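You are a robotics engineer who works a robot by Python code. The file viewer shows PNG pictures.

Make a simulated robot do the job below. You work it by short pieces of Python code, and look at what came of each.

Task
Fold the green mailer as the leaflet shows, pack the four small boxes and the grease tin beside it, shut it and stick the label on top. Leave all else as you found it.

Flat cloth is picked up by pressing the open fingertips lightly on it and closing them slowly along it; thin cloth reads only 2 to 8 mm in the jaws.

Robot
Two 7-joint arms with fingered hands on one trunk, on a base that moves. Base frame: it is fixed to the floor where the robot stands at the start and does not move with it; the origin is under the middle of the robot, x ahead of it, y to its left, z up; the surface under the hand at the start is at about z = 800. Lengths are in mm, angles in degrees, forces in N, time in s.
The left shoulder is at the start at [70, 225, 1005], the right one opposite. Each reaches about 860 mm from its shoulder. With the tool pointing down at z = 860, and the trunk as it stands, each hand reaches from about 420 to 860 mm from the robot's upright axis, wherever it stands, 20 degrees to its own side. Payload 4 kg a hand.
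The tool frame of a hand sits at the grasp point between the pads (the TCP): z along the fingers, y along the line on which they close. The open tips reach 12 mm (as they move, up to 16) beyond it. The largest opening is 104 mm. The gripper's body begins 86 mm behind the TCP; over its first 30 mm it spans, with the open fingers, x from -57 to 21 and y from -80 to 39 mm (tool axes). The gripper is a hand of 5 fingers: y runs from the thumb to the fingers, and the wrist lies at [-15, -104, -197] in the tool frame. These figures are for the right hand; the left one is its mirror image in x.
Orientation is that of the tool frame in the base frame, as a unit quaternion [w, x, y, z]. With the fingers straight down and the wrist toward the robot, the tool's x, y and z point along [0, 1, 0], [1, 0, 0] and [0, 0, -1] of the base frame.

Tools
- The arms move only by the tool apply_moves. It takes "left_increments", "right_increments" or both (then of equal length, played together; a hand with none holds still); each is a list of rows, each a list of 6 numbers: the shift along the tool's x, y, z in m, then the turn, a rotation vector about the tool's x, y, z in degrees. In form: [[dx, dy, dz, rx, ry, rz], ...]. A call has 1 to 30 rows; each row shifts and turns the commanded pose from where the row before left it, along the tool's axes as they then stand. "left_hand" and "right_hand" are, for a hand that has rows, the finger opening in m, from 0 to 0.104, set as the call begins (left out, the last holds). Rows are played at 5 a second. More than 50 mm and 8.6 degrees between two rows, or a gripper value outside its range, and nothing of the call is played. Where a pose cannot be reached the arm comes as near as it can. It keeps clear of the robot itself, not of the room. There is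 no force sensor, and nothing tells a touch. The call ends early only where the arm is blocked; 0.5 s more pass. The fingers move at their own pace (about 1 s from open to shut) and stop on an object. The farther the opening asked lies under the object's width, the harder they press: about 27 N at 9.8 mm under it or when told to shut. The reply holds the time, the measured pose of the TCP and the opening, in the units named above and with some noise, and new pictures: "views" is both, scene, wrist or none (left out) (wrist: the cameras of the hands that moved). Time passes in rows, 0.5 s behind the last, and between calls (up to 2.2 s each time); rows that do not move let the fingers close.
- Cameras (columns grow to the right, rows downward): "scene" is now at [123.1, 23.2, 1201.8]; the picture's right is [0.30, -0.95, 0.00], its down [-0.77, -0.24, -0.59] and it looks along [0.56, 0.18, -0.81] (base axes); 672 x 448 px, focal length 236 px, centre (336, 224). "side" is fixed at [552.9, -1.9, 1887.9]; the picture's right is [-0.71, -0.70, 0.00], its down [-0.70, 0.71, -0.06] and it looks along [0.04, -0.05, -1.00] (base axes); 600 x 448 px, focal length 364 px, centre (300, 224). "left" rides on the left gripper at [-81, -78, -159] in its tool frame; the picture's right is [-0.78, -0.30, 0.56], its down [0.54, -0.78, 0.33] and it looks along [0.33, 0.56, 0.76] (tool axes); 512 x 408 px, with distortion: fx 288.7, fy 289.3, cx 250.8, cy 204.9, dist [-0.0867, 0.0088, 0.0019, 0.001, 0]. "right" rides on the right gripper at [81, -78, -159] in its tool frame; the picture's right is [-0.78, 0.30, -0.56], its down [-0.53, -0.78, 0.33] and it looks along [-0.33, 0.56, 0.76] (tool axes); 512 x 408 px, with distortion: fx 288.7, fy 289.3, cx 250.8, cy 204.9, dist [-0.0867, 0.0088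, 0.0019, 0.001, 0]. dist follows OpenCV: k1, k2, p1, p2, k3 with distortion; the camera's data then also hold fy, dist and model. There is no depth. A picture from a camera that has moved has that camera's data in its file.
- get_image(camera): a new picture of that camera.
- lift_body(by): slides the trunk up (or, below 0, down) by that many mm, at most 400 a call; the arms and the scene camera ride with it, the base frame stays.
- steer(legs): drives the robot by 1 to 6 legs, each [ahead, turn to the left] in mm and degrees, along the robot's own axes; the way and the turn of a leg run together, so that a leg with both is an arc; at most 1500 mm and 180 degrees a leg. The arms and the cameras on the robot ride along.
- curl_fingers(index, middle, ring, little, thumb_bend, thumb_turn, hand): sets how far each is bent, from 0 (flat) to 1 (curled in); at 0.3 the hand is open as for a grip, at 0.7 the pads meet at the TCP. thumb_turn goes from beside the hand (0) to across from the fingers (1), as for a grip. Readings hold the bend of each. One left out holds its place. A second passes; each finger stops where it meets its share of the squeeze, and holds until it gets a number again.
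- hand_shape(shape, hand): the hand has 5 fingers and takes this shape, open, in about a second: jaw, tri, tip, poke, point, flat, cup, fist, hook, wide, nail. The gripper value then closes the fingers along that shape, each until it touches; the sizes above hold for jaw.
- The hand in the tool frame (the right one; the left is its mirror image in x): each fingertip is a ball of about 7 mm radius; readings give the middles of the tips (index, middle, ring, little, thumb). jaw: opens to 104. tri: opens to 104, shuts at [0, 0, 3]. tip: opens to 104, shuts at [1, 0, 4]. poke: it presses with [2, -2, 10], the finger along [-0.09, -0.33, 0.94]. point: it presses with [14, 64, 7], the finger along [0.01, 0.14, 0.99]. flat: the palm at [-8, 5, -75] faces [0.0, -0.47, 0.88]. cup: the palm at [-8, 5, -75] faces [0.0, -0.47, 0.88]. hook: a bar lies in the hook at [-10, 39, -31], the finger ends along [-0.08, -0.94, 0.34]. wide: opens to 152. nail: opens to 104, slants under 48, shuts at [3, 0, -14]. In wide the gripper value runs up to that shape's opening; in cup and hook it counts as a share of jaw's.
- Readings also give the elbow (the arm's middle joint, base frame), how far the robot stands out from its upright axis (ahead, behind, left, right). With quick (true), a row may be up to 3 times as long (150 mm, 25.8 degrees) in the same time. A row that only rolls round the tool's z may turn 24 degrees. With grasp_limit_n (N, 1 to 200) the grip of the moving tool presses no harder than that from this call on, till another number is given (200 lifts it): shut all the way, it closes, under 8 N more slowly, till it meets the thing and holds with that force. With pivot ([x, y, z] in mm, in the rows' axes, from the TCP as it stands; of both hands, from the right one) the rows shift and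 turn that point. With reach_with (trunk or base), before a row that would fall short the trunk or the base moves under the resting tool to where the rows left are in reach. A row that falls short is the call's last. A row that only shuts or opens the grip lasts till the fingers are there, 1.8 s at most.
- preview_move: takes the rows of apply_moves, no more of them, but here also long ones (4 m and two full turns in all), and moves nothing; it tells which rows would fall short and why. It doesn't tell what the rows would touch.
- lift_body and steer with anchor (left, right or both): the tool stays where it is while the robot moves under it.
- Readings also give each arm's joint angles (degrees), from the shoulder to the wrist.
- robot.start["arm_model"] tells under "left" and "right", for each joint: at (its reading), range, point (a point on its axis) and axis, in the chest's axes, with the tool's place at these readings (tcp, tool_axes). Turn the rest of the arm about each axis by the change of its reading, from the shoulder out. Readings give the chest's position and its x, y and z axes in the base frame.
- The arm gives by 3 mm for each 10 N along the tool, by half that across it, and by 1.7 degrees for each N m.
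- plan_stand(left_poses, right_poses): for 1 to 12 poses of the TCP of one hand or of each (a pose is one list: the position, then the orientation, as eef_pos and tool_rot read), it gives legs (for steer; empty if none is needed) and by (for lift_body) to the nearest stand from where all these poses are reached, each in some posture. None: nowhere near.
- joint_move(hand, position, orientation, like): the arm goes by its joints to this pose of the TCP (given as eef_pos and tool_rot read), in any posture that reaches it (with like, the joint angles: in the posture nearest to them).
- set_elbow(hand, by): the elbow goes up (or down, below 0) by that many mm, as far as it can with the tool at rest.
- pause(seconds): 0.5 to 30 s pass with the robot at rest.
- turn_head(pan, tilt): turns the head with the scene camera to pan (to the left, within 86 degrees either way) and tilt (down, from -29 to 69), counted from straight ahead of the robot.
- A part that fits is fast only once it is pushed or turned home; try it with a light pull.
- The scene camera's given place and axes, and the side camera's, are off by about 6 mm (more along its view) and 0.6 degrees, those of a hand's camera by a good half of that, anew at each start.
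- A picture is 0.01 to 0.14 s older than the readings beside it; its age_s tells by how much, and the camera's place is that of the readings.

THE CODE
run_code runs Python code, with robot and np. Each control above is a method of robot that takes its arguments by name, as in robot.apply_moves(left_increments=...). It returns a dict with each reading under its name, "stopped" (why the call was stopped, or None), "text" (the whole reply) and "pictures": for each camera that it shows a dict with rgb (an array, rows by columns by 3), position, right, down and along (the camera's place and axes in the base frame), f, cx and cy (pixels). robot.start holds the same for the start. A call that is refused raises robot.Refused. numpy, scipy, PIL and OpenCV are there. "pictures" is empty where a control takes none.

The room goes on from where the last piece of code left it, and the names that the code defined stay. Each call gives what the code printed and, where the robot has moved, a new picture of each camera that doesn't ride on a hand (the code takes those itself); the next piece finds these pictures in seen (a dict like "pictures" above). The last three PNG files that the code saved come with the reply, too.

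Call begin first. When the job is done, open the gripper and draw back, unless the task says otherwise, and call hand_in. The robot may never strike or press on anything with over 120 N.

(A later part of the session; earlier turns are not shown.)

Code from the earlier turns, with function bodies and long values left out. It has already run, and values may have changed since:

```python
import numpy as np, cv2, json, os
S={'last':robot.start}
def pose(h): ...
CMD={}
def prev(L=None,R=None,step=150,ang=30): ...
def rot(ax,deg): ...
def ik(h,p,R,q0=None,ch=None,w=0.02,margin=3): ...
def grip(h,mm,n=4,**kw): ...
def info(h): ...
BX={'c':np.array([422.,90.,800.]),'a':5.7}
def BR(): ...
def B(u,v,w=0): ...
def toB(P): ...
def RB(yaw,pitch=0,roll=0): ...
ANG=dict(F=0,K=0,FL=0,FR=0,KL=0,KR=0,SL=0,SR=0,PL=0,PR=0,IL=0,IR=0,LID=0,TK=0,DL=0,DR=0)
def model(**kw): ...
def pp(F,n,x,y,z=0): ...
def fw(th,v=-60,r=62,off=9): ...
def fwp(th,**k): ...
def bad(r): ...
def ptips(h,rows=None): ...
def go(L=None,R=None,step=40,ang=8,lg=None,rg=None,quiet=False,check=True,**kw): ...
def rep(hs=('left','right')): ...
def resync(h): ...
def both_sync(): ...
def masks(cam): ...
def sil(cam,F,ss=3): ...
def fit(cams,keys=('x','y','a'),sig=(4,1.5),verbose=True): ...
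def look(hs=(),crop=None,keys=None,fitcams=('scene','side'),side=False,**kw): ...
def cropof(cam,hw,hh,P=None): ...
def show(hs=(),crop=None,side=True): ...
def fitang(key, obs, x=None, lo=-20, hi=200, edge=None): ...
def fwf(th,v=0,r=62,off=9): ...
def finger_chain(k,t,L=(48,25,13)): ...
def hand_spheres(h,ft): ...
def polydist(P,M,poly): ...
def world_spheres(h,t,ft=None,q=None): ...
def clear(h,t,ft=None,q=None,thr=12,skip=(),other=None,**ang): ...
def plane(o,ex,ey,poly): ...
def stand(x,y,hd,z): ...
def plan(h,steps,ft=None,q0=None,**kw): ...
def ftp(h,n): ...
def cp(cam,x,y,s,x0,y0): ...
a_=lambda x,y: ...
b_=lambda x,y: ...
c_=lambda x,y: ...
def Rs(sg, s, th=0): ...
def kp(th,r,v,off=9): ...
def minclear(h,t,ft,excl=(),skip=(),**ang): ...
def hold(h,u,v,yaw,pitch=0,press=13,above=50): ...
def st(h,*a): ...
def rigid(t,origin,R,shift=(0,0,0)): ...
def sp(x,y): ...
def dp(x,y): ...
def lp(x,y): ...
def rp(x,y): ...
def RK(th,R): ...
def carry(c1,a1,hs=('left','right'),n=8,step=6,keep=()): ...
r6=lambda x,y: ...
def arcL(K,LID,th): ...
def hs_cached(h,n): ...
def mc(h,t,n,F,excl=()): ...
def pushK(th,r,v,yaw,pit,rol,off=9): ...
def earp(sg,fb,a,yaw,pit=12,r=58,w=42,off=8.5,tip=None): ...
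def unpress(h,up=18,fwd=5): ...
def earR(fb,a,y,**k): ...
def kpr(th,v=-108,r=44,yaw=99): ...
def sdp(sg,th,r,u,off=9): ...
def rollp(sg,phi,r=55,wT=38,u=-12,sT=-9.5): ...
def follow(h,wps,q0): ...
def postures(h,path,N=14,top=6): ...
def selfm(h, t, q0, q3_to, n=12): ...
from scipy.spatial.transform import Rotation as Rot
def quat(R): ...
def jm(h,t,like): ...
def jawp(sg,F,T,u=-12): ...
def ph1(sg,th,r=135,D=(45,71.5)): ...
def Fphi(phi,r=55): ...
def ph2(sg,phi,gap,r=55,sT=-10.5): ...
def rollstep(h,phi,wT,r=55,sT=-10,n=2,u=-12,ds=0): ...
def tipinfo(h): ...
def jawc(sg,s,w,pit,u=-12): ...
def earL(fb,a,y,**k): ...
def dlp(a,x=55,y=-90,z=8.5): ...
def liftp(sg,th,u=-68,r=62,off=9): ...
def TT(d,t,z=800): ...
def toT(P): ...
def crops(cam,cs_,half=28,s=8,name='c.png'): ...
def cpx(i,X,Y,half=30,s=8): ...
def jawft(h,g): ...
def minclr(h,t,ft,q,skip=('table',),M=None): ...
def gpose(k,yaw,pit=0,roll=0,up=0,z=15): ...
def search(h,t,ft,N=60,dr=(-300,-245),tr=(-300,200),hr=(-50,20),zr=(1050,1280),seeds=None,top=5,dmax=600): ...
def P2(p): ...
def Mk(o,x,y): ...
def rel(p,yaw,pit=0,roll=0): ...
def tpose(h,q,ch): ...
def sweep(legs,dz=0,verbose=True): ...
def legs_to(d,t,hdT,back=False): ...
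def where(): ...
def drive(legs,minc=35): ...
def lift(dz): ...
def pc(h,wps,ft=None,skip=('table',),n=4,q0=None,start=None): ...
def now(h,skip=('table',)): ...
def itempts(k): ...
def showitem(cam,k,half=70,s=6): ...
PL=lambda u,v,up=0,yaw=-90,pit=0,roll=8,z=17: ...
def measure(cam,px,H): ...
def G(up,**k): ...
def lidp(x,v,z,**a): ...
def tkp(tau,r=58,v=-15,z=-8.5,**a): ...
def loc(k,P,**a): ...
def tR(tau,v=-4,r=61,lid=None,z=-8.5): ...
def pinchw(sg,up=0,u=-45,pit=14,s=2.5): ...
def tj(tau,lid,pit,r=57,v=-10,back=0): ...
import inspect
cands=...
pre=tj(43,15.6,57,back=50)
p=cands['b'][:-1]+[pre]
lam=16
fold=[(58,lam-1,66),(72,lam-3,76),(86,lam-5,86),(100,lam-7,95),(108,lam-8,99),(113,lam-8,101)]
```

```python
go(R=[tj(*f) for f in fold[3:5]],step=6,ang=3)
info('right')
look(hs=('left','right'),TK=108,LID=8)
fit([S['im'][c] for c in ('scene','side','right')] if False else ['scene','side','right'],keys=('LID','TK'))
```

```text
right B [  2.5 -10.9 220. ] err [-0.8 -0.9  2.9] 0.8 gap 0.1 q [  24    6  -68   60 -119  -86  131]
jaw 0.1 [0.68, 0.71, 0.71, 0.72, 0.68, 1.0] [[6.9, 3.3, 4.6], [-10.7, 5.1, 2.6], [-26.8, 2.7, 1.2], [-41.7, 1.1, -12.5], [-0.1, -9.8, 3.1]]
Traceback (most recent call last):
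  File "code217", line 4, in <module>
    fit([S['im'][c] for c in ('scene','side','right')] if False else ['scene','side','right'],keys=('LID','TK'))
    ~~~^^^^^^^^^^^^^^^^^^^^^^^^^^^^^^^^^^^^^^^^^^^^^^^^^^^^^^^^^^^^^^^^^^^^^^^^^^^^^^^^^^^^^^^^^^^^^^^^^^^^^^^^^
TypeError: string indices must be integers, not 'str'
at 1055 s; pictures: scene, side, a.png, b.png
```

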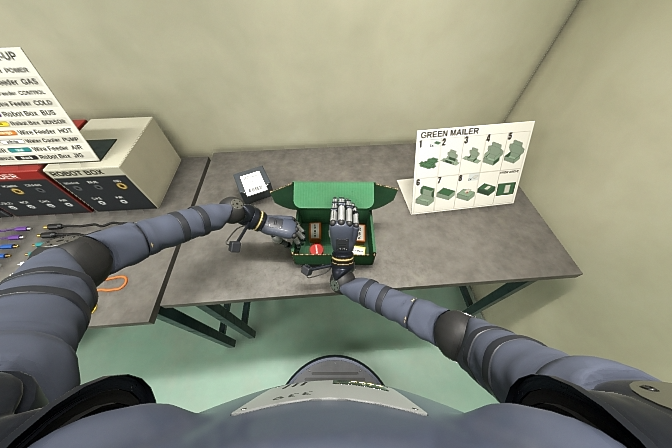

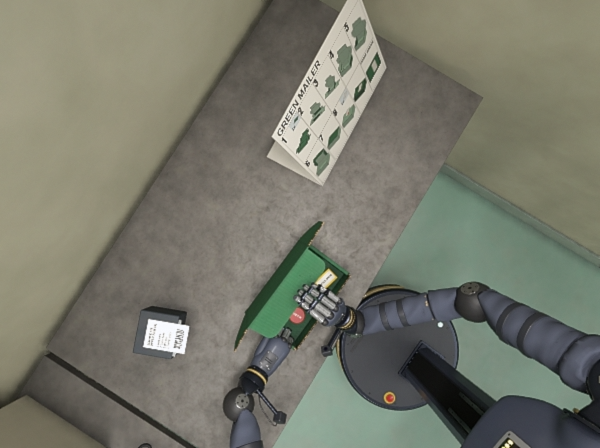

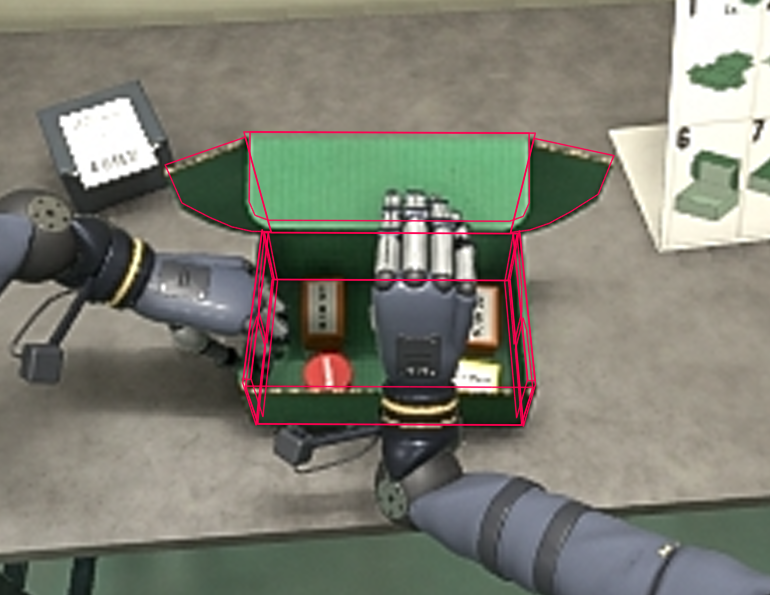

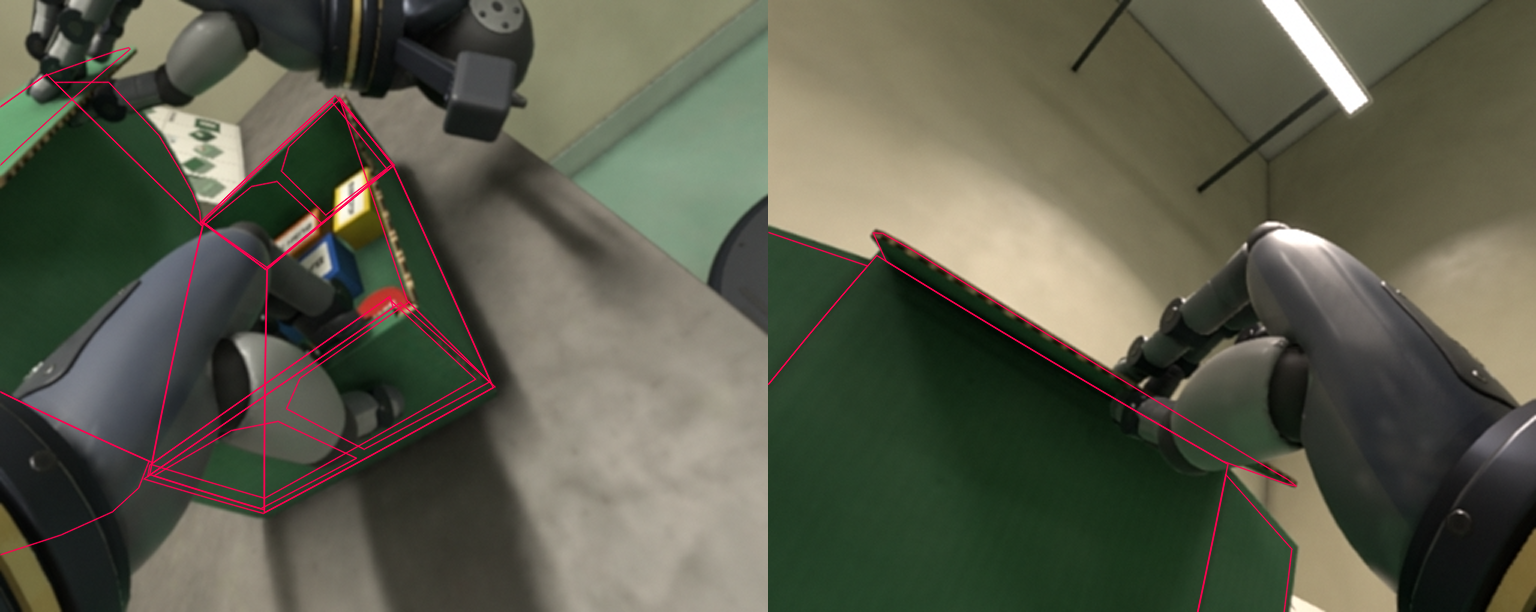

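```python
go(R=[tj(100,9,95),tj(86,11,86),tj(74,12,78)],step=7,ang=4,quiet=True)
grip('right',40,n=4,grasp_limit_n=200)
go(R=[tj(72,12,78,back=45)],step=15)
look(hs=('left','right'),TK=71,LID=12,keys=('x','y','a','LID','TK'))
```

```text
right B [-57.1 -10.4 257.6] err [ 0.7 -0.4  1.2] 0.4 gap 39.4 q [  10   16  -63  101 -101  -66  101]
fit {'x': 469.8, 'y': 89.8, 'a': 8.3, 'LID': 13.1, 'TK': 53.6}
at 1061 s; pictures: scene, side, a.png, b.png
```

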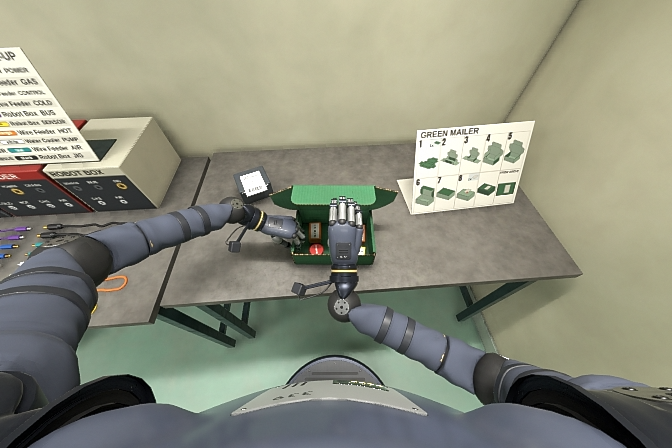

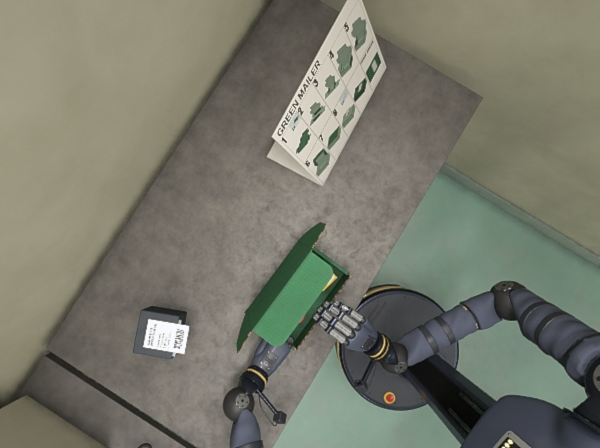

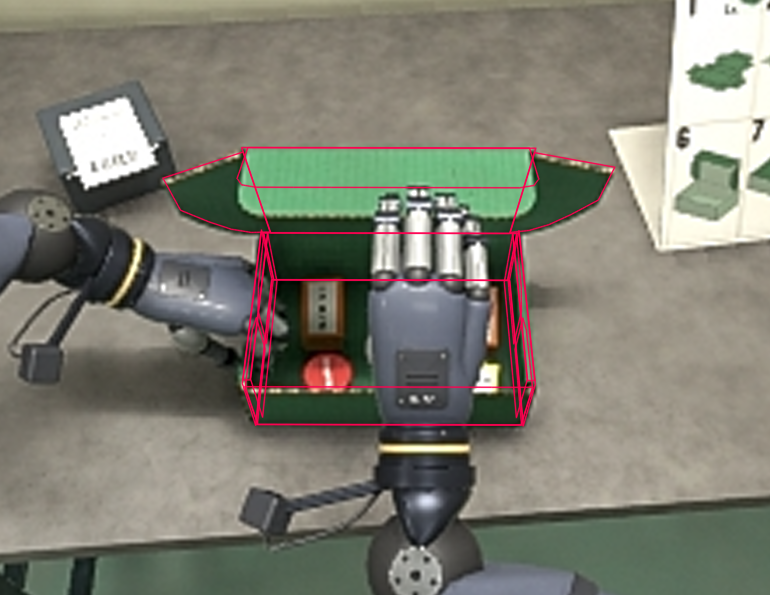

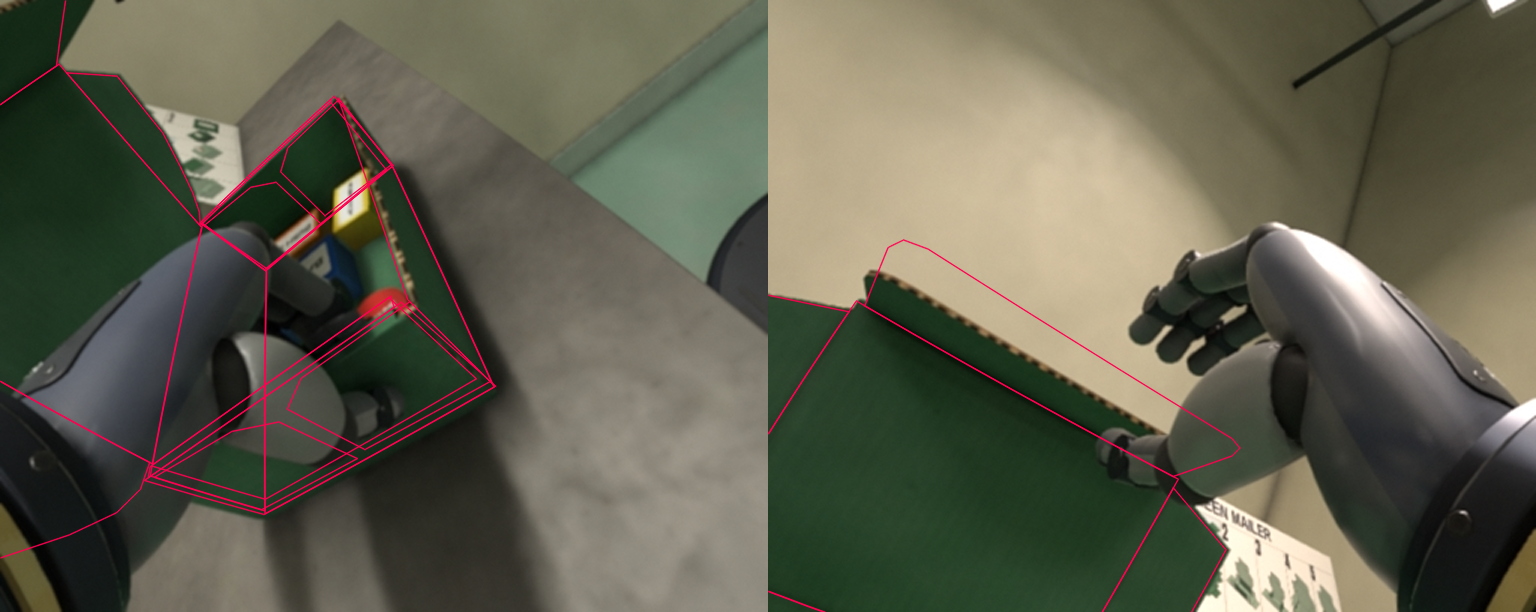

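```python
ANG.update(TK=73,LID=13)
fit([S['im']['right'],S['im']['left']],keys=('LID','TK','DL','DR'))
def dj(h,delta,lam,phi,tilt=20,x=56,y=100,back=0):
    key='DR' if h=='right' else 'DL'; sg=1 if h=='right' else -1
    F=model(**{'LID':lam,key:phi})[key][0]
    z=-F[:3,0]; yy=-F[:3,2]; xx=np.cross(yy,z)
    R=np.c_[xx,yy,z]@rot((0,1,0),-sg*tilt)
    P=pp(model(**{'LID':lam,key:delta}),key,x,sg*y,0)
    return (P-R[:,2]*(3.5+back),R)
lam=13
for tilt,y in ((20,100),(30,105),(10,110)):
    print('tilt',tilt,'y',y)
    q=np.array(S['last']['right_joint angles'])
    for d,phi,bk,g in ((98,78,0,3),(80,68,0,3),(60,55,0,3),(40,42,0,3),(20,28,0,3),(0,14,0,3),(0,14,0,40),(0,14,45,40)):
        t=dj('right',d,lam,phi,tilt,y=y,back=bk)
        q,e1,e2=ik('right',t[0],t[1],q)
        print(d,toB(t[0]).round(),q.round(),round(e1,1),clear('right',t,jawft('right',g),q,thr=20,other=None,DR=d,LID=lam))
```

```text
fit {'LID': 12.8, 'TK': 71.3, 'DL': 27.8, 'DR': 2.4}
tilt 20 y 100
98 [   2. -111.  166.] [ -4.  -5. -27.  92. -90. -53. 169.] 1.9 DR:indexT-2,thumbT+0,middleT+1
80 [   2. -129.  167.] [ -8.  -1. -21.  96. -90. -37. 169.] 0.6 DR:indexT-2,thumbT+0,middleT+0
60 [   9. -148.  168.] [ -7.  10. -20.  98. -82. -25. 169.] 0.0 DR:indexT-1,middleT+0,thumbT+1
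40 [  22. -163.  171.] [ -4.  18. -16.  97. -78.  -9. 169.] 0.0 DR:indexT-1,middleT+0,thumbT+1
20 [  39. -174.  176.] [  1.  21. -12.  91. -72.  11. 165.] 0.0 DR:indexT-1,middleT-1,ringT+0
0 [  58. -177.  180.] [ 11.  25. -12.  80. -68.  29. 161.] 0.0 DR:ringT-2,middleT-1,indexT-1
0 [  58. -177.  180.] [ 11.  25. -12.  80. -68.  29. 161.] 0.0 DR:ringT+16,middleT+17,indexT+17
0 [  44. -218.  193.] [  8.  29.  -8.  82. -65.  32. 162.] 0.0 
tilt 30 y 105
98 [   1. -111.  172.] [  1.   3. -37.  97. -72. -66. 156.] 0.0 DR:indexT-3,thumbT+0,middleT+1
80 [   1. -129.  172.] [  0.  12. -36. 102. -65. -57. 153.] 0.0 DR:indexT-2,thumbT+0,middleT+1
60 [   8. -148.  174.] [  1.  24. -36. 105. -55. -46. 151.] 0.0 DR:indexT-1,middleT+0,thumbT+1
40 [  20. -163.  177.] [  6.  35. -37. 104. -47. -32. 151.] 0.0 DR:indexT-1,middleT+0,thumbT+1
20 [  37. -173.  181.] [ 13.  43. -41.  98. -42. -16. 152.] 0.0 DR:middleT-1,indexT-1,ringT+0
0 [  57. -177.  186.] [ 23.  46. -45.  89. -41.   3. 153.] 0.0 DR:ringT-2,middleT-2,indexT-1
0 [  57. -177.  186.] [ 23.  46. -45.  89. -41.   3. 153.] 0.0 DR:middleT+16,ringT+16,indexT+17
0 [  42. -215.  205.] [ 20.  52. -41.  92. -39.   6. 154.] 0.0 
tilt 10 y 110
98 [  -1. -111.  176.] [ -5.  -4. -27.  95. -90. -51. 169.] 10.0 DR:indexT-2,thumbT+0,middleT+0
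80 [  -0. -129.  176.] [ -9.  -3. -18.  99. -90. -32. 169.] 8.3 DR:indexT-2,middleT+0,thumbT+0
60 [   7. -148.  177.] [-11.  -4.  -6. 100. -90.  -7. 169.] 6.6 DR:indexT-1,middleT+0,thumbT+1
40 [  19. -163.  181.] [ -5.  -8.  11.  91. -71.  24. 145.] 0.0 DR:indexT-1,middleT+0,thumbT+1
20 [  36. -174.  185.] [  2.   5.   7.  85. -72.  33. 155.] 0.0 DR:indexT-1,middleT+0,ringT+0
0 [  56. -177.  190.] [ 11.  13.   4.  74. -71.  46. 157.] 0.0 DR:indexM-1,indexT-1,ringT-1
0 [  56. -177.  190.] [ 11.  13.   4.  74. -71.  46. 157.] 0.0 DR:indexT+17,ringT+17,middleT+17
0 [  43. -220.  195.] [ 10.  16.   7.  74. -68.  49. 158.] 0.0
at 1061 s; pictures: none, as the robot has not moved
```

```python
ANG.update(DL=9,DR=1,TK=72,LID=13)
lam=13
preR=dj('right',1,lam,14,25,y=103,back=50)
routeR=[(B(-100,-10,245),RB(0,50)),(B(-110,-20,215),RB(20,30)),(B(-100,-80,180),RB(50,20)),(B(-70,-190,170),RB(75,20)),(B(10,-228,195),Rot.from_matrix([RB(75,20),preR[1]]).mean().as_matrix()),preR]
foldR=[dj('right',d,lam,phi,25,y=103) for d,phi in ((1,14),(20,28),(40,42),(60,55),(80,68),(98,78))]
pc('right',routeR+foldR,ft=jawft('right',40))
t=prev(R=routeR,step=30,ang=8)
t=prev(R=routeR+foldR,step=60,ang=14)
```

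```text
[  82.  -22. 1045.] [  3  13 -59 121 -67 -67  66] IKerr 0.0 34 TK:indexT
[  71.  -31. 1015.] [ 13  27 -55 131 -20 -65  49] IKerr 0.0 37 TK:ringM
[ 76. -92. 980.] [ 36  54 -67 122  33 -32  24] IKerr 0.0 16 TK:littleP
[  96. -204.  970.] [ 38  60 -58  97 118 -44 -70] IKerr 0.0 14 TK:littleP
[ 173. -249.  995.] [ 31  54 -46  80 144 -40 -61] IKerr 0.0 25 DR:ringM
[ 203. -245. 1001.] [ 17  50 -37  88 161 -13 -46] IKerr 0.0 20 DR:indexT
[ 223. -202.  983.] [ 20  43 -40  85 159 -10 -48] IKerr 0.0 16 DR:indexT
[ 205. -197.  979.] [  5  33 -26  95 155   4 -53] IKerr 0.0 -4 DR:middleT
[ 189. -186.  975.] [ -5  16 -15 101 144  12 -57] IKerr 0.0 -6 DR:indexT
[ 178. -169.  972.] [-11  -7  -5 102 128  11 -59] IKerr 0.0 11 DR:indexT
[ 173. -150.  970.] [-12 -19  -6  99  85  19 -24] IKerr 0.0 26 DR:indexT
[ 174. -132.  970.] [-10 -20 -13  94  78  37 -16] IKerr 0.0 36 DR:indexT
every row is in reach
right fingertips at the last pose, as now bent (base frame): [[568.0, -120.0, 1012.0], [571.0, -127.0, 997.0], [575.0, -136.0, 983.0], [577.0, -154.0, 975.0], [516.0, -118.0, 994.0]]
every row is in reach
right fingertips at the last pose, as now bent (base frame): [[501.0, -43.0, 977.0], [498.0, -45.0, 960.0], [493.0, -49.0, 944.0], [480.0, -57.0, 933.0], [480.0, 7.0, 969.0]]
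at 1061 s; pictures: scene, side
```

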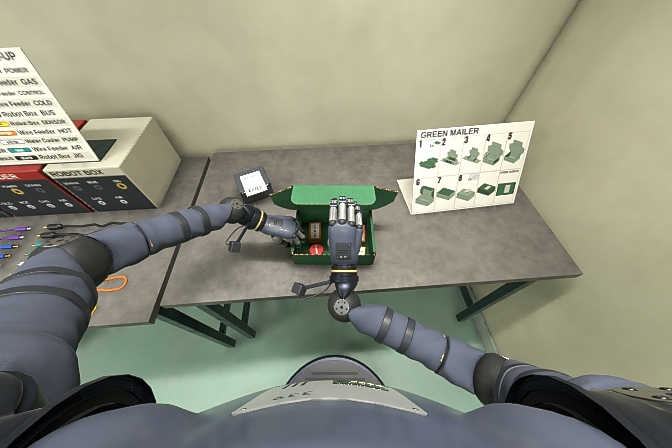

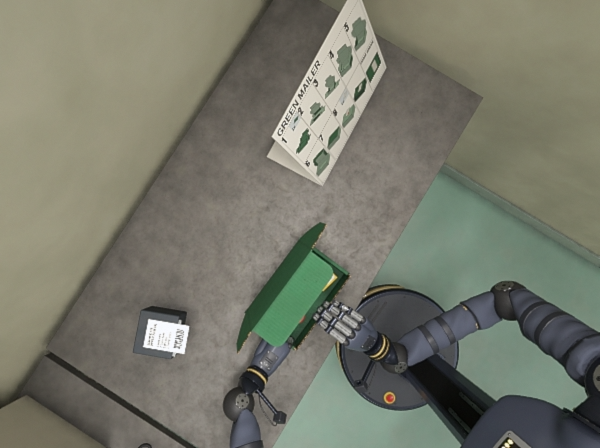

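```python
routeR[2]=(B(-115,-85,180),RB(50,20)); routeR[3]=(B(-85,-205,170),RB(75,20))
pc('right',routeR,ft=jawft('right',40))
go(R=routeR,step=30,ang=8)
look(hs=('left','right'))
```

```text
[  82.  -22. 1045.] [  3  13 -59 121 -67 -67  66] IKerr 0.0 34 TK:indexT
[  71.  -31. 1015.] [ 13  27 -55 131 -20 -65  49] IKerr 0.0 37 TK:ringM
[ 61. -96. 980.] [ 34  56 -66 124  31 -32  26] IKerr 0.0 29 TK:littleP
[  80. -218.  970.] [ 36  63 -57 100 120 -44 -72] IKerr 0.0 28 TK:littleP
[ 173. -249.  995.] [ 31  54 -47  80 145 -40 -62] IKerr 0.0 25 DR:indexT
[ 203. -245. 1001.] [ 17  50 -37  88 161 -13 -46] IKerr 0.0 20 DR:indexT
right B [  41.4 -221.2  202.7] err [ 1.1 -0.1  1.4] 0.2 gap 39.4 q [ 13  46 -28  88 139 -16 -29]
at 1067 s; pictures: scene, side, a.png, b.png
```

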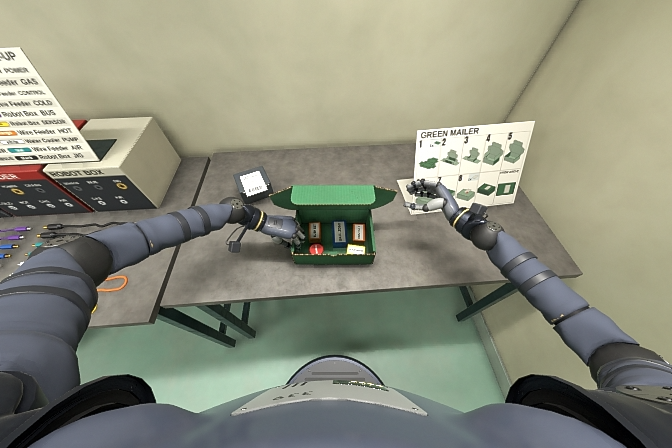

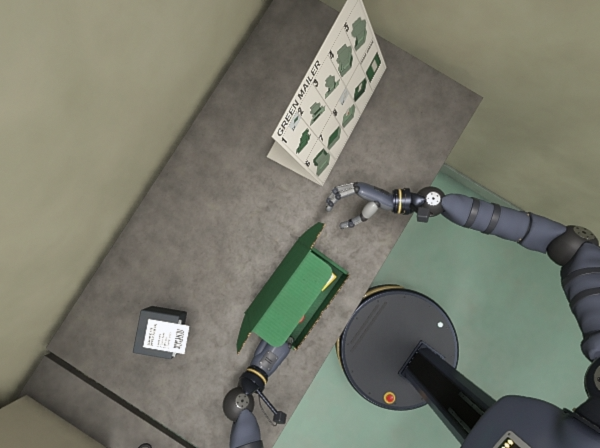

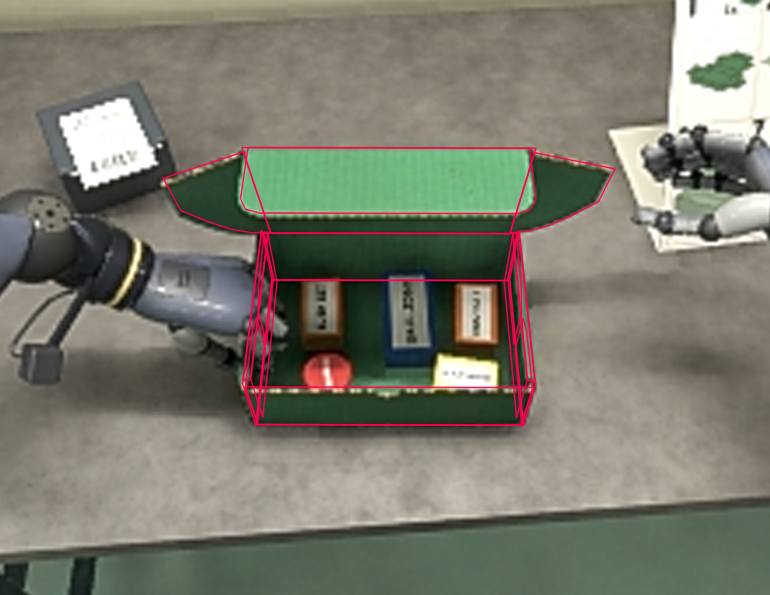

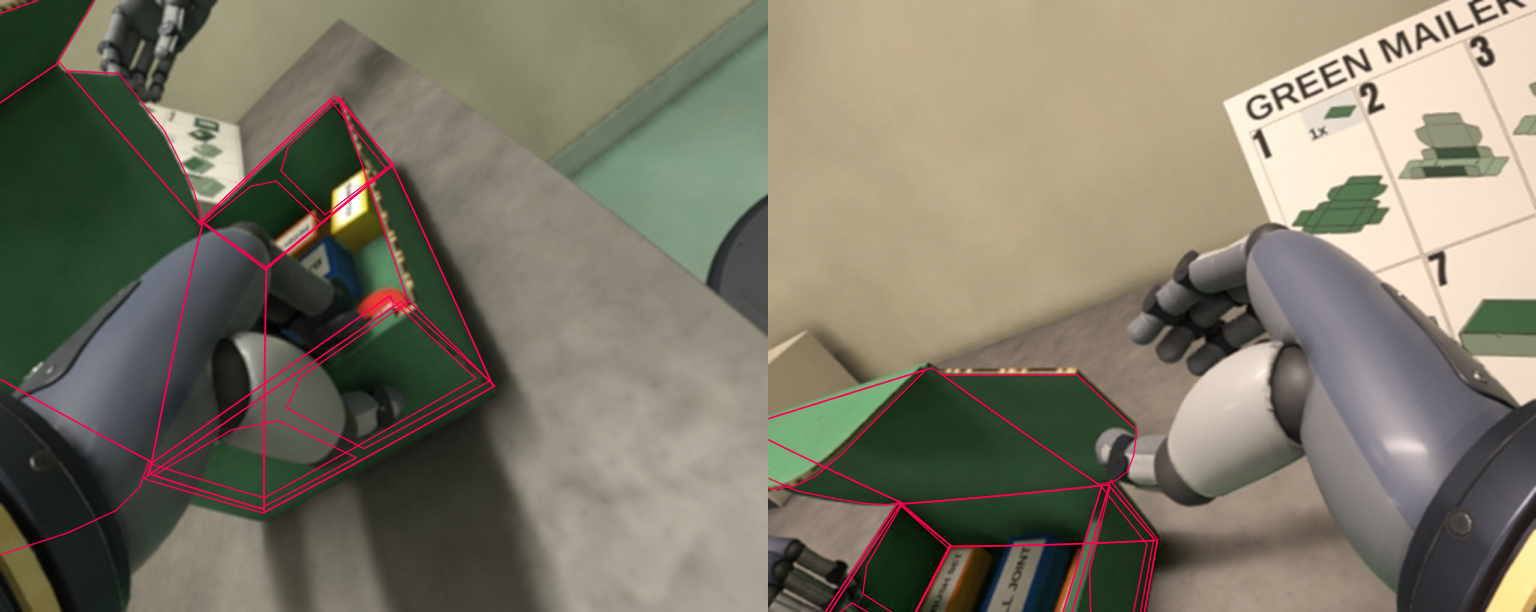

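```python
X=53
go(R=[dj('right',1,lam,14,25,x=X,y=103,back=22),dj('right',1,lam,14,25,x=X,y=103)],step=14,quiet=True)
grip('right',2,n=6,grasp_limit_n=7); info('right')
go(R=[dj('right',d,lam,phi,25,x=X,y=103) for d,phi in ((10,20),(20,28),(30,35),(40,42),(50,49),(60,55))],step=6,ang=3)
look(hs=('left','right'),DR=60)
```

```text
jaw 1.6 [0.71, 0.7, 0.7, 0.72, 0.67, 1.0] [[6.7, 3.8, 3.5], [-10.5, 4.1, 4.3], [-26.6, 7.4, 0.4], [-42.3, 1.4, -12.0], [-0.5, -10.7, 3.0]]
right B [  11.5 -149.6  171.3] err [ 0.8 -3.3 -0.8] 0.3 gap 1.1 q [ -6  11 -21 102 114  28 -29]
at 1075 s; pictures: scene, side, a.png, b.png
```

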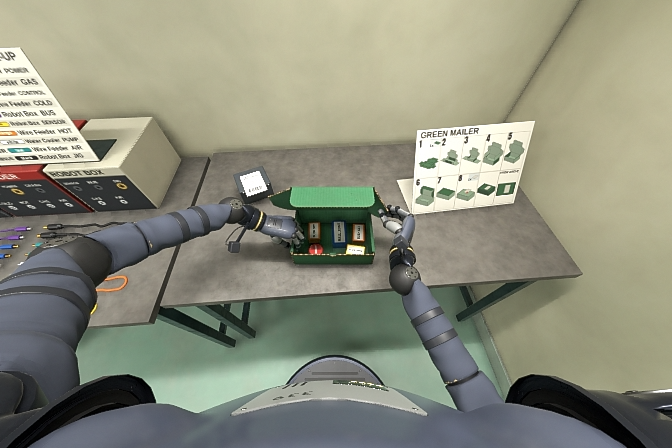

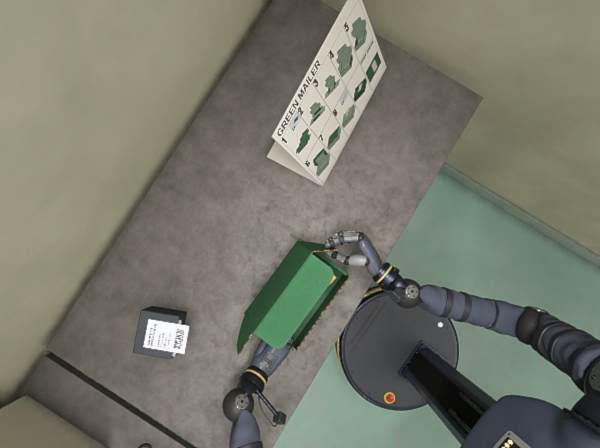

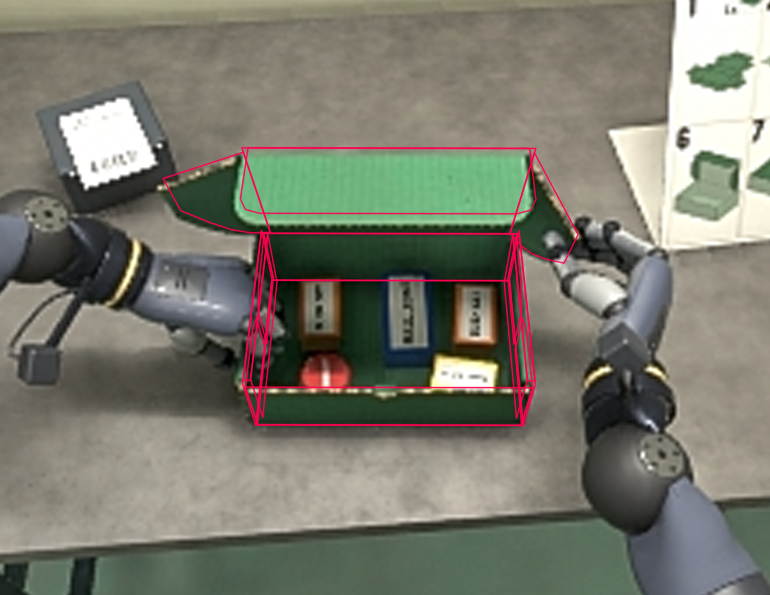

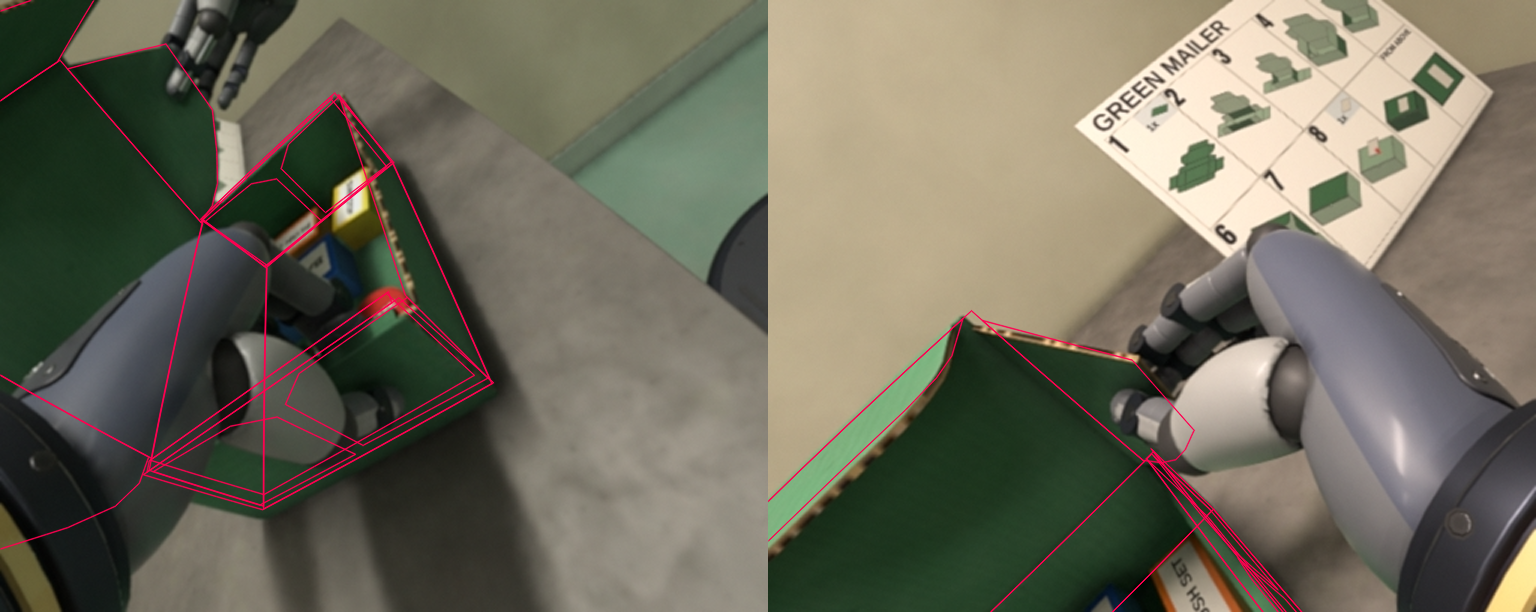

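```python
go(R=[dj('right',d,lm,phi,25,x=X,y=103) for d,phi,lm in ((68,60,9),(78,67,7),(88,73,7),(99,79,7))],step=6,ang=3)
info('right')
look(hs=('left','right'),DR=97,LID=7,TK=76)
fit([S['im']['scene'],S['im']['left'],S['im']['right']],keys=('x','y','a','LID','DR'))
```

```text
right B [  13.9 -112.   179.1] err [ 0.2 -1.7  0.9] 0.2 gap 0.9 q [  5   4 -38  97 113  69 -26]
jaw 0.9 [0.71, 0.71, 0.7, 0.72, 0.68, 1.0] [[6.7, 3.8, 3.5], [-9.7, 2.7, 3.6], [-26.6, 7.4, 0.4], [-42.3, 1.4, -12.0], [1.0, -11.1, 3.1]]
fit {'x': 469.7, 'y': 98.3, 'a': 8.8, 'LID': 5.6, 'DR': 92.9}
at 1078 s; pictures: scene, side, a.png, b.png
```

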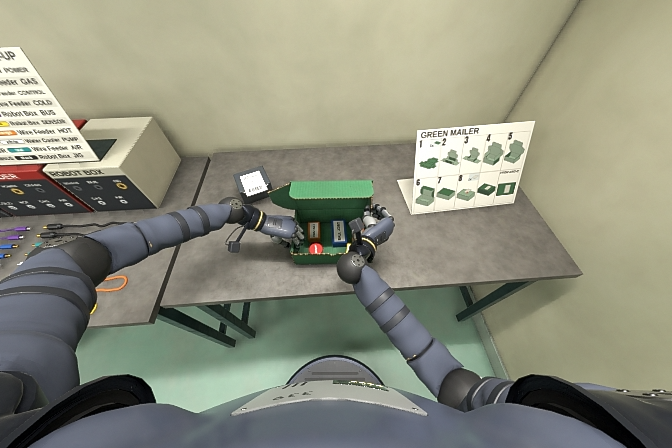

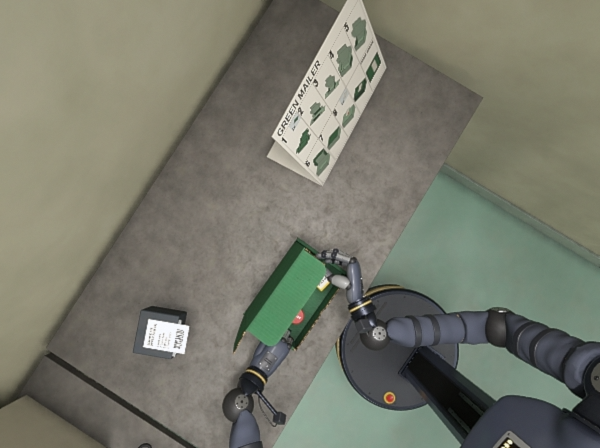

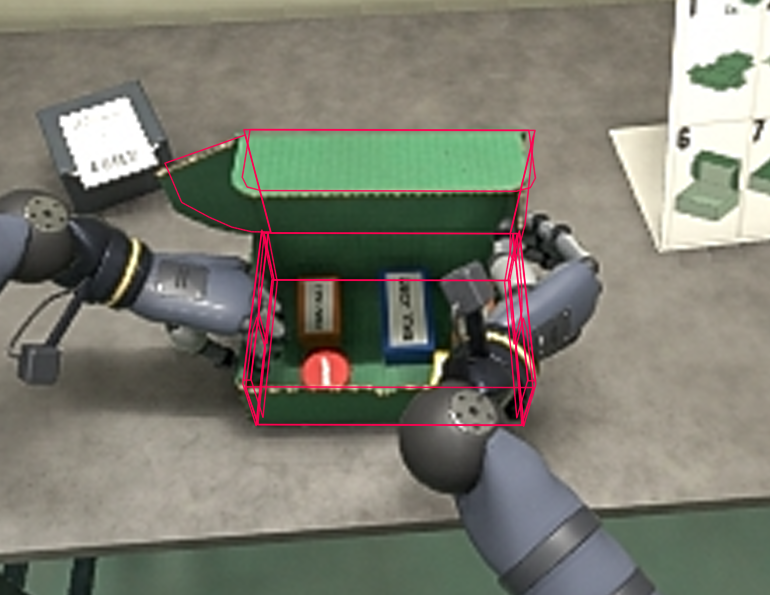

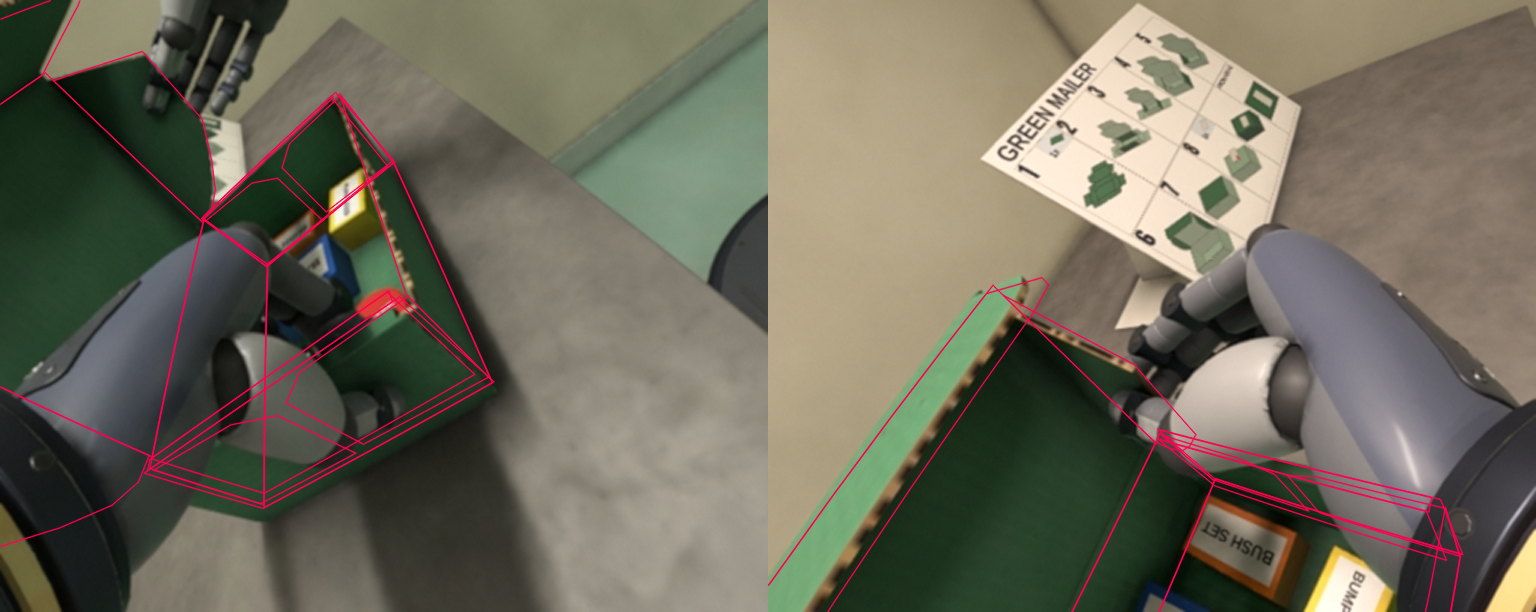

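```python
BX['c']=np.array([469.8,91.0,800.]); BX['a']=8.3
go(R=[dj('right',d,lm,phi,25,x=X,y=103) for d,phi,lm in ((86,72,7),(74,65,8),(62,57,9))],step=7,ang=4,quiet=True)
grip('right',40,n=4,grasp_limit_n=200)
go(R=[dj('right',60,9,57,25,x=X,y=103,back=50)],step=15)
look(hs=('left','right'),DR=58,LID=9,TK=72)
fit([S['im']['scene'],S['im']['side'],S['im']['left'],S['im']['right']],keys=('x','y','a','LID','DR','TK'))
info('left')
```

```text
right B [ -22.2 -170.7  191.3] err [1.8 0.2 0.1] 0.1 gap 39.8 q [ -3  31 -36 114 126  50 -25]
fit {'x': 470.1, 'y': 96.0, 'a': 8.4, 'LID': 11.1, 'DR': 58.7, 'TK': 72.7}
jaw 3.9 [0.7, 0.7, 0.7, 0.69, 0.67, 1.0] [[-6.0, 6.7, 4.2], [10.9, 8.7, 3.1], [27.2, 9.3, -0.4], [44.0, 11.5, -11.7], [0.5, -10.6, 2.8]]
at 1083 s; pictures: scene, side, a.png, b.png
```

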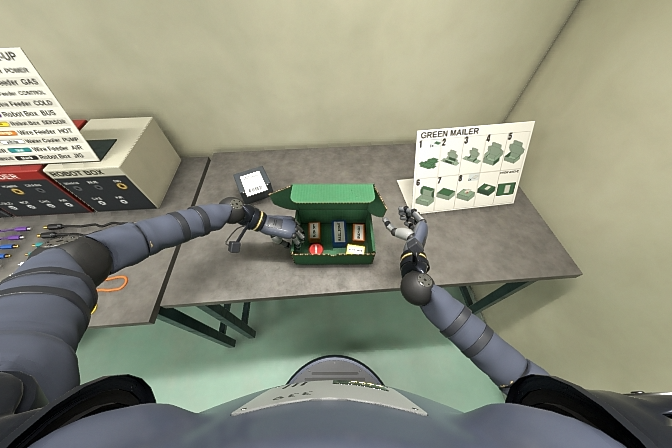

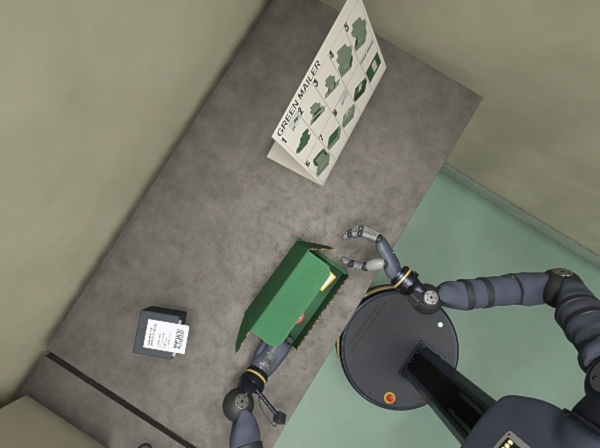

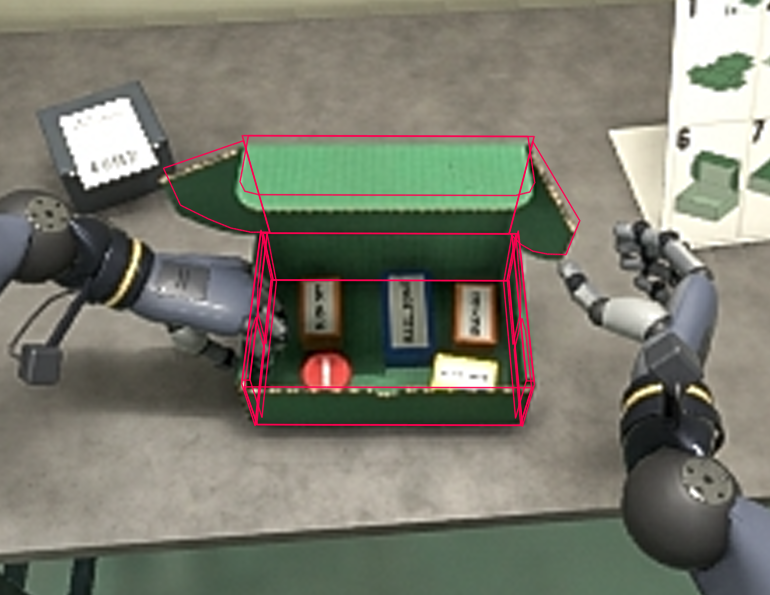

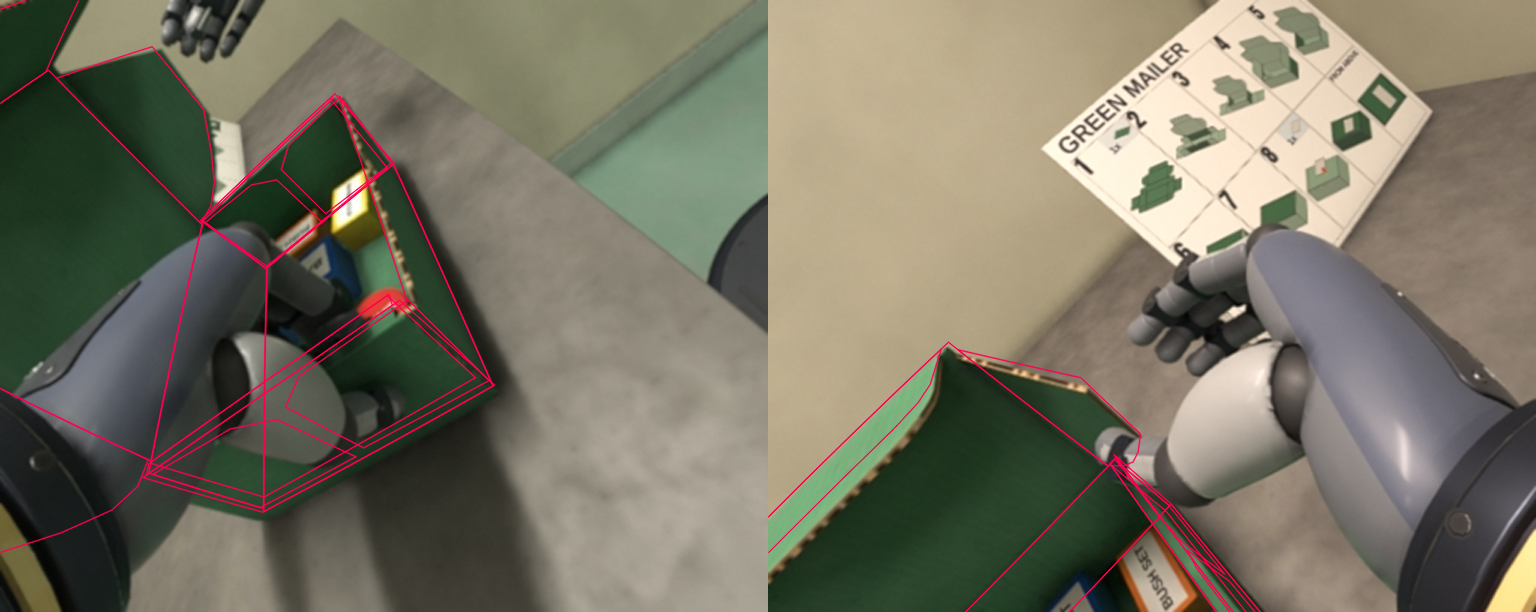

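```python
print(toB(pinchw(-1)[0]), (BR().T@pinchw(-1)[1]).round(2))
print(toB(pinchw(1)[0]), toB(pose('left')[0]))
ANG.update(DL=9)
q=np.array(S['last']['right_joint angles'])
def pw(sg,u,roll,pit=14,up=0):
    p,R=pinchw(sg,u=u,pit=pit)
    R2=rot(BR()[:,1],roll)@R
    return (p+np.array([0,0,up]),R2)
for u,roll,pit in ((-45,0,14),(-50,-15,14),(-50,-22,14),(-55,-12,14),(-48,-20,25)):
    t=pw(-1,u,roll,pit)
    qq,e1,e2=ik('right',t[0],t[1],q)
    print(u,roll,pit,toB(t[0]-t[1][:,2]*197-t[1][:,1]*104).round(),qq.round(),round(e1,1),clear('right',t,jawft('right',30),qq,thr=22,other=None))
    t=pw(-1,u,roll,pit,up=45)
    print('    up',clear('right',t,jawft('right',30),qq,thr=22,other=None))
```

```text
[ -45.  -125.3   57.4] [[-1.   0.   0. ]
 [ 0.   1.   0.2]
 [ 0.   0.2 -1. ]]
[-45.  125.3  57.4] [-46.6 120.2  54.7]
-45 0 14 [ -45. -274.  223.] [ 42.  36. -63.  71. 110. -56. -84.] 0.0 FR:indexT+12,middleM+13,thumbT+13 KR:littleT+16 SR:thumbT+11,littleT+14,indexT+14 PR:middleM+8,littleT+9,middleP+11 IR:littleT+7,indexT+8,middleM+8 DR:palm-3
    up FR:thumbT+18 SR:thumbT+14,indexT+22 PR:thumbT+14,indexT+17,middleT+18 IR:indexT+17,middleT+18,thumbT+20 DR:palm-12,littleP+19
-50 -15 14 [ -93. -274.  218.] [ 36.  42. -62.  83. 104. -42. -90.] 0.0 F:indexM+14,indexP+14,indexT+19 FR:indexT+12,middleM+13,thumbT+13 SR:thumbT+11,littleT+14,indexT+14 PR:littleT+7,middleM+8,middleT+12 IR:littleT+7,indexT+8,middleM+8
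    up FR:thumbT+18 SR:thumbT+14,indexT+21 PR:thumbT+14,indexT+16,middleT+20 IR:indexT+16,thumbT+20,middleT+20 DR:palm+17
-50 -22 14 [-112. -274.  211.] [ 33.  43. -61.  87. 102. -37. -94.] 0.0 F:indexP+9,indexM+10,indexT+17 FR:indexT+12,middleM+13,thumbT+13 SR:thumbT+11,indexT+14,littleT+15 PR:middleM+8,littleT+8,middleT+12 IR:indexT+8,middleM+8,littleT+8
    up FR:thumbT+18,indexT+22 SR:thumbT+14,indexT+20 PR:thumbT+14,indexT+15,middleT+21 IR:indexT+15,thumbT+20,middleT+21
-55 -12 14 [ -90. -274.  220.] [ 36.  41. -62.  82. 105. -44. -88.] 0.0 F:indexM+11,indexP+12,indexT+15 FR:indexT+12,middleM+13,thumbT+13 SR:thumbT+11,littleT+14,indexT+14 PR:littleT+7,middleM+8,middleT+12 IR:littleT+7,indexT+8,middleM+8
    up FR:thumbT+18 SR:thumbT+14,indexT+21 PR:thumbT+14,indexT+16,middleT+20 IR:indexT+16,middleT+20,thumbT+20 DR:palm+17
-48 -20 25 [ -94. -303.  184.] [  27.   38.  -49.   76.  116.  -50. -112.] 0.0 F:indexM+13,indexP+13,indexT+18 FR:middleM+9,middleT+10,indexM+11 SR:middleM+9,thumbT+10,littleT+11 PR:middleM+3,littleT+5,indexM+6 IR:middleM+3,littleT+5,middleT+6
    up FR:thumbT+15 SR:thumbT+11,indexT+22 PR:thumbT+11,indexT+18 IR:thumbT+17,indexT+18 DR:palm+20
at 1083 s; pictures: none, as the robot has not moved
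```

```python
fit([S['im']['scene'],S['im']['side']],keys=('x','y','a'))
print(toB(pose('left')[0]))
A_up=pw(-1,-52,-15,up=52)
mid=(B(-75,-185,165),Rot.from_matrix([CMD['right'][1],A_up[1]]).mean().as_matrix())
route=[dj('right',60,9,57,25,x=X,y=103,back=80),mid,(A_up[0]+BR()@np.array([-10,-10,8]),A_up[1]),A_up]
pc('right',route,ft=jawft('right',34))
go(R=route,rg=34,step=25,ang=8)
look(hs=('left','right'),keys=('x','y','a'))
```

```text
fit {'x': 470.8, 'y': 93.4, 'a': 9.3}
[-45.  123.6  54.7]
[ 123. -200. 1000.] [ -6  35 -35 118 127  50 -24] IKerr 0.0 32 DR:indexT
[  96. -197.  965.] [ 19  64 -63 103  54  25  21] IKerr 0.0 44 DR:indexT
[ 113. -149.  917.] [  84   46 -127   93   -8   21   53] IKerr 0.0 17 DR:littleM
[ 124. -139.  909.] [  82   44 -126   90   -8   22   53] IKerr 0.0 20 SR:thumbT
right B [ -51.  -126.2  108.8] err [ 1.  -0.8 -0.6] 0.2 gap 35.7 q [  79   45 -121   90  -17   22   60]
fit {'x': 470.5, 'y': 94.2, 'a': 9.2}
at 1088 s; pictures: scene, side, a.png, b.png
```

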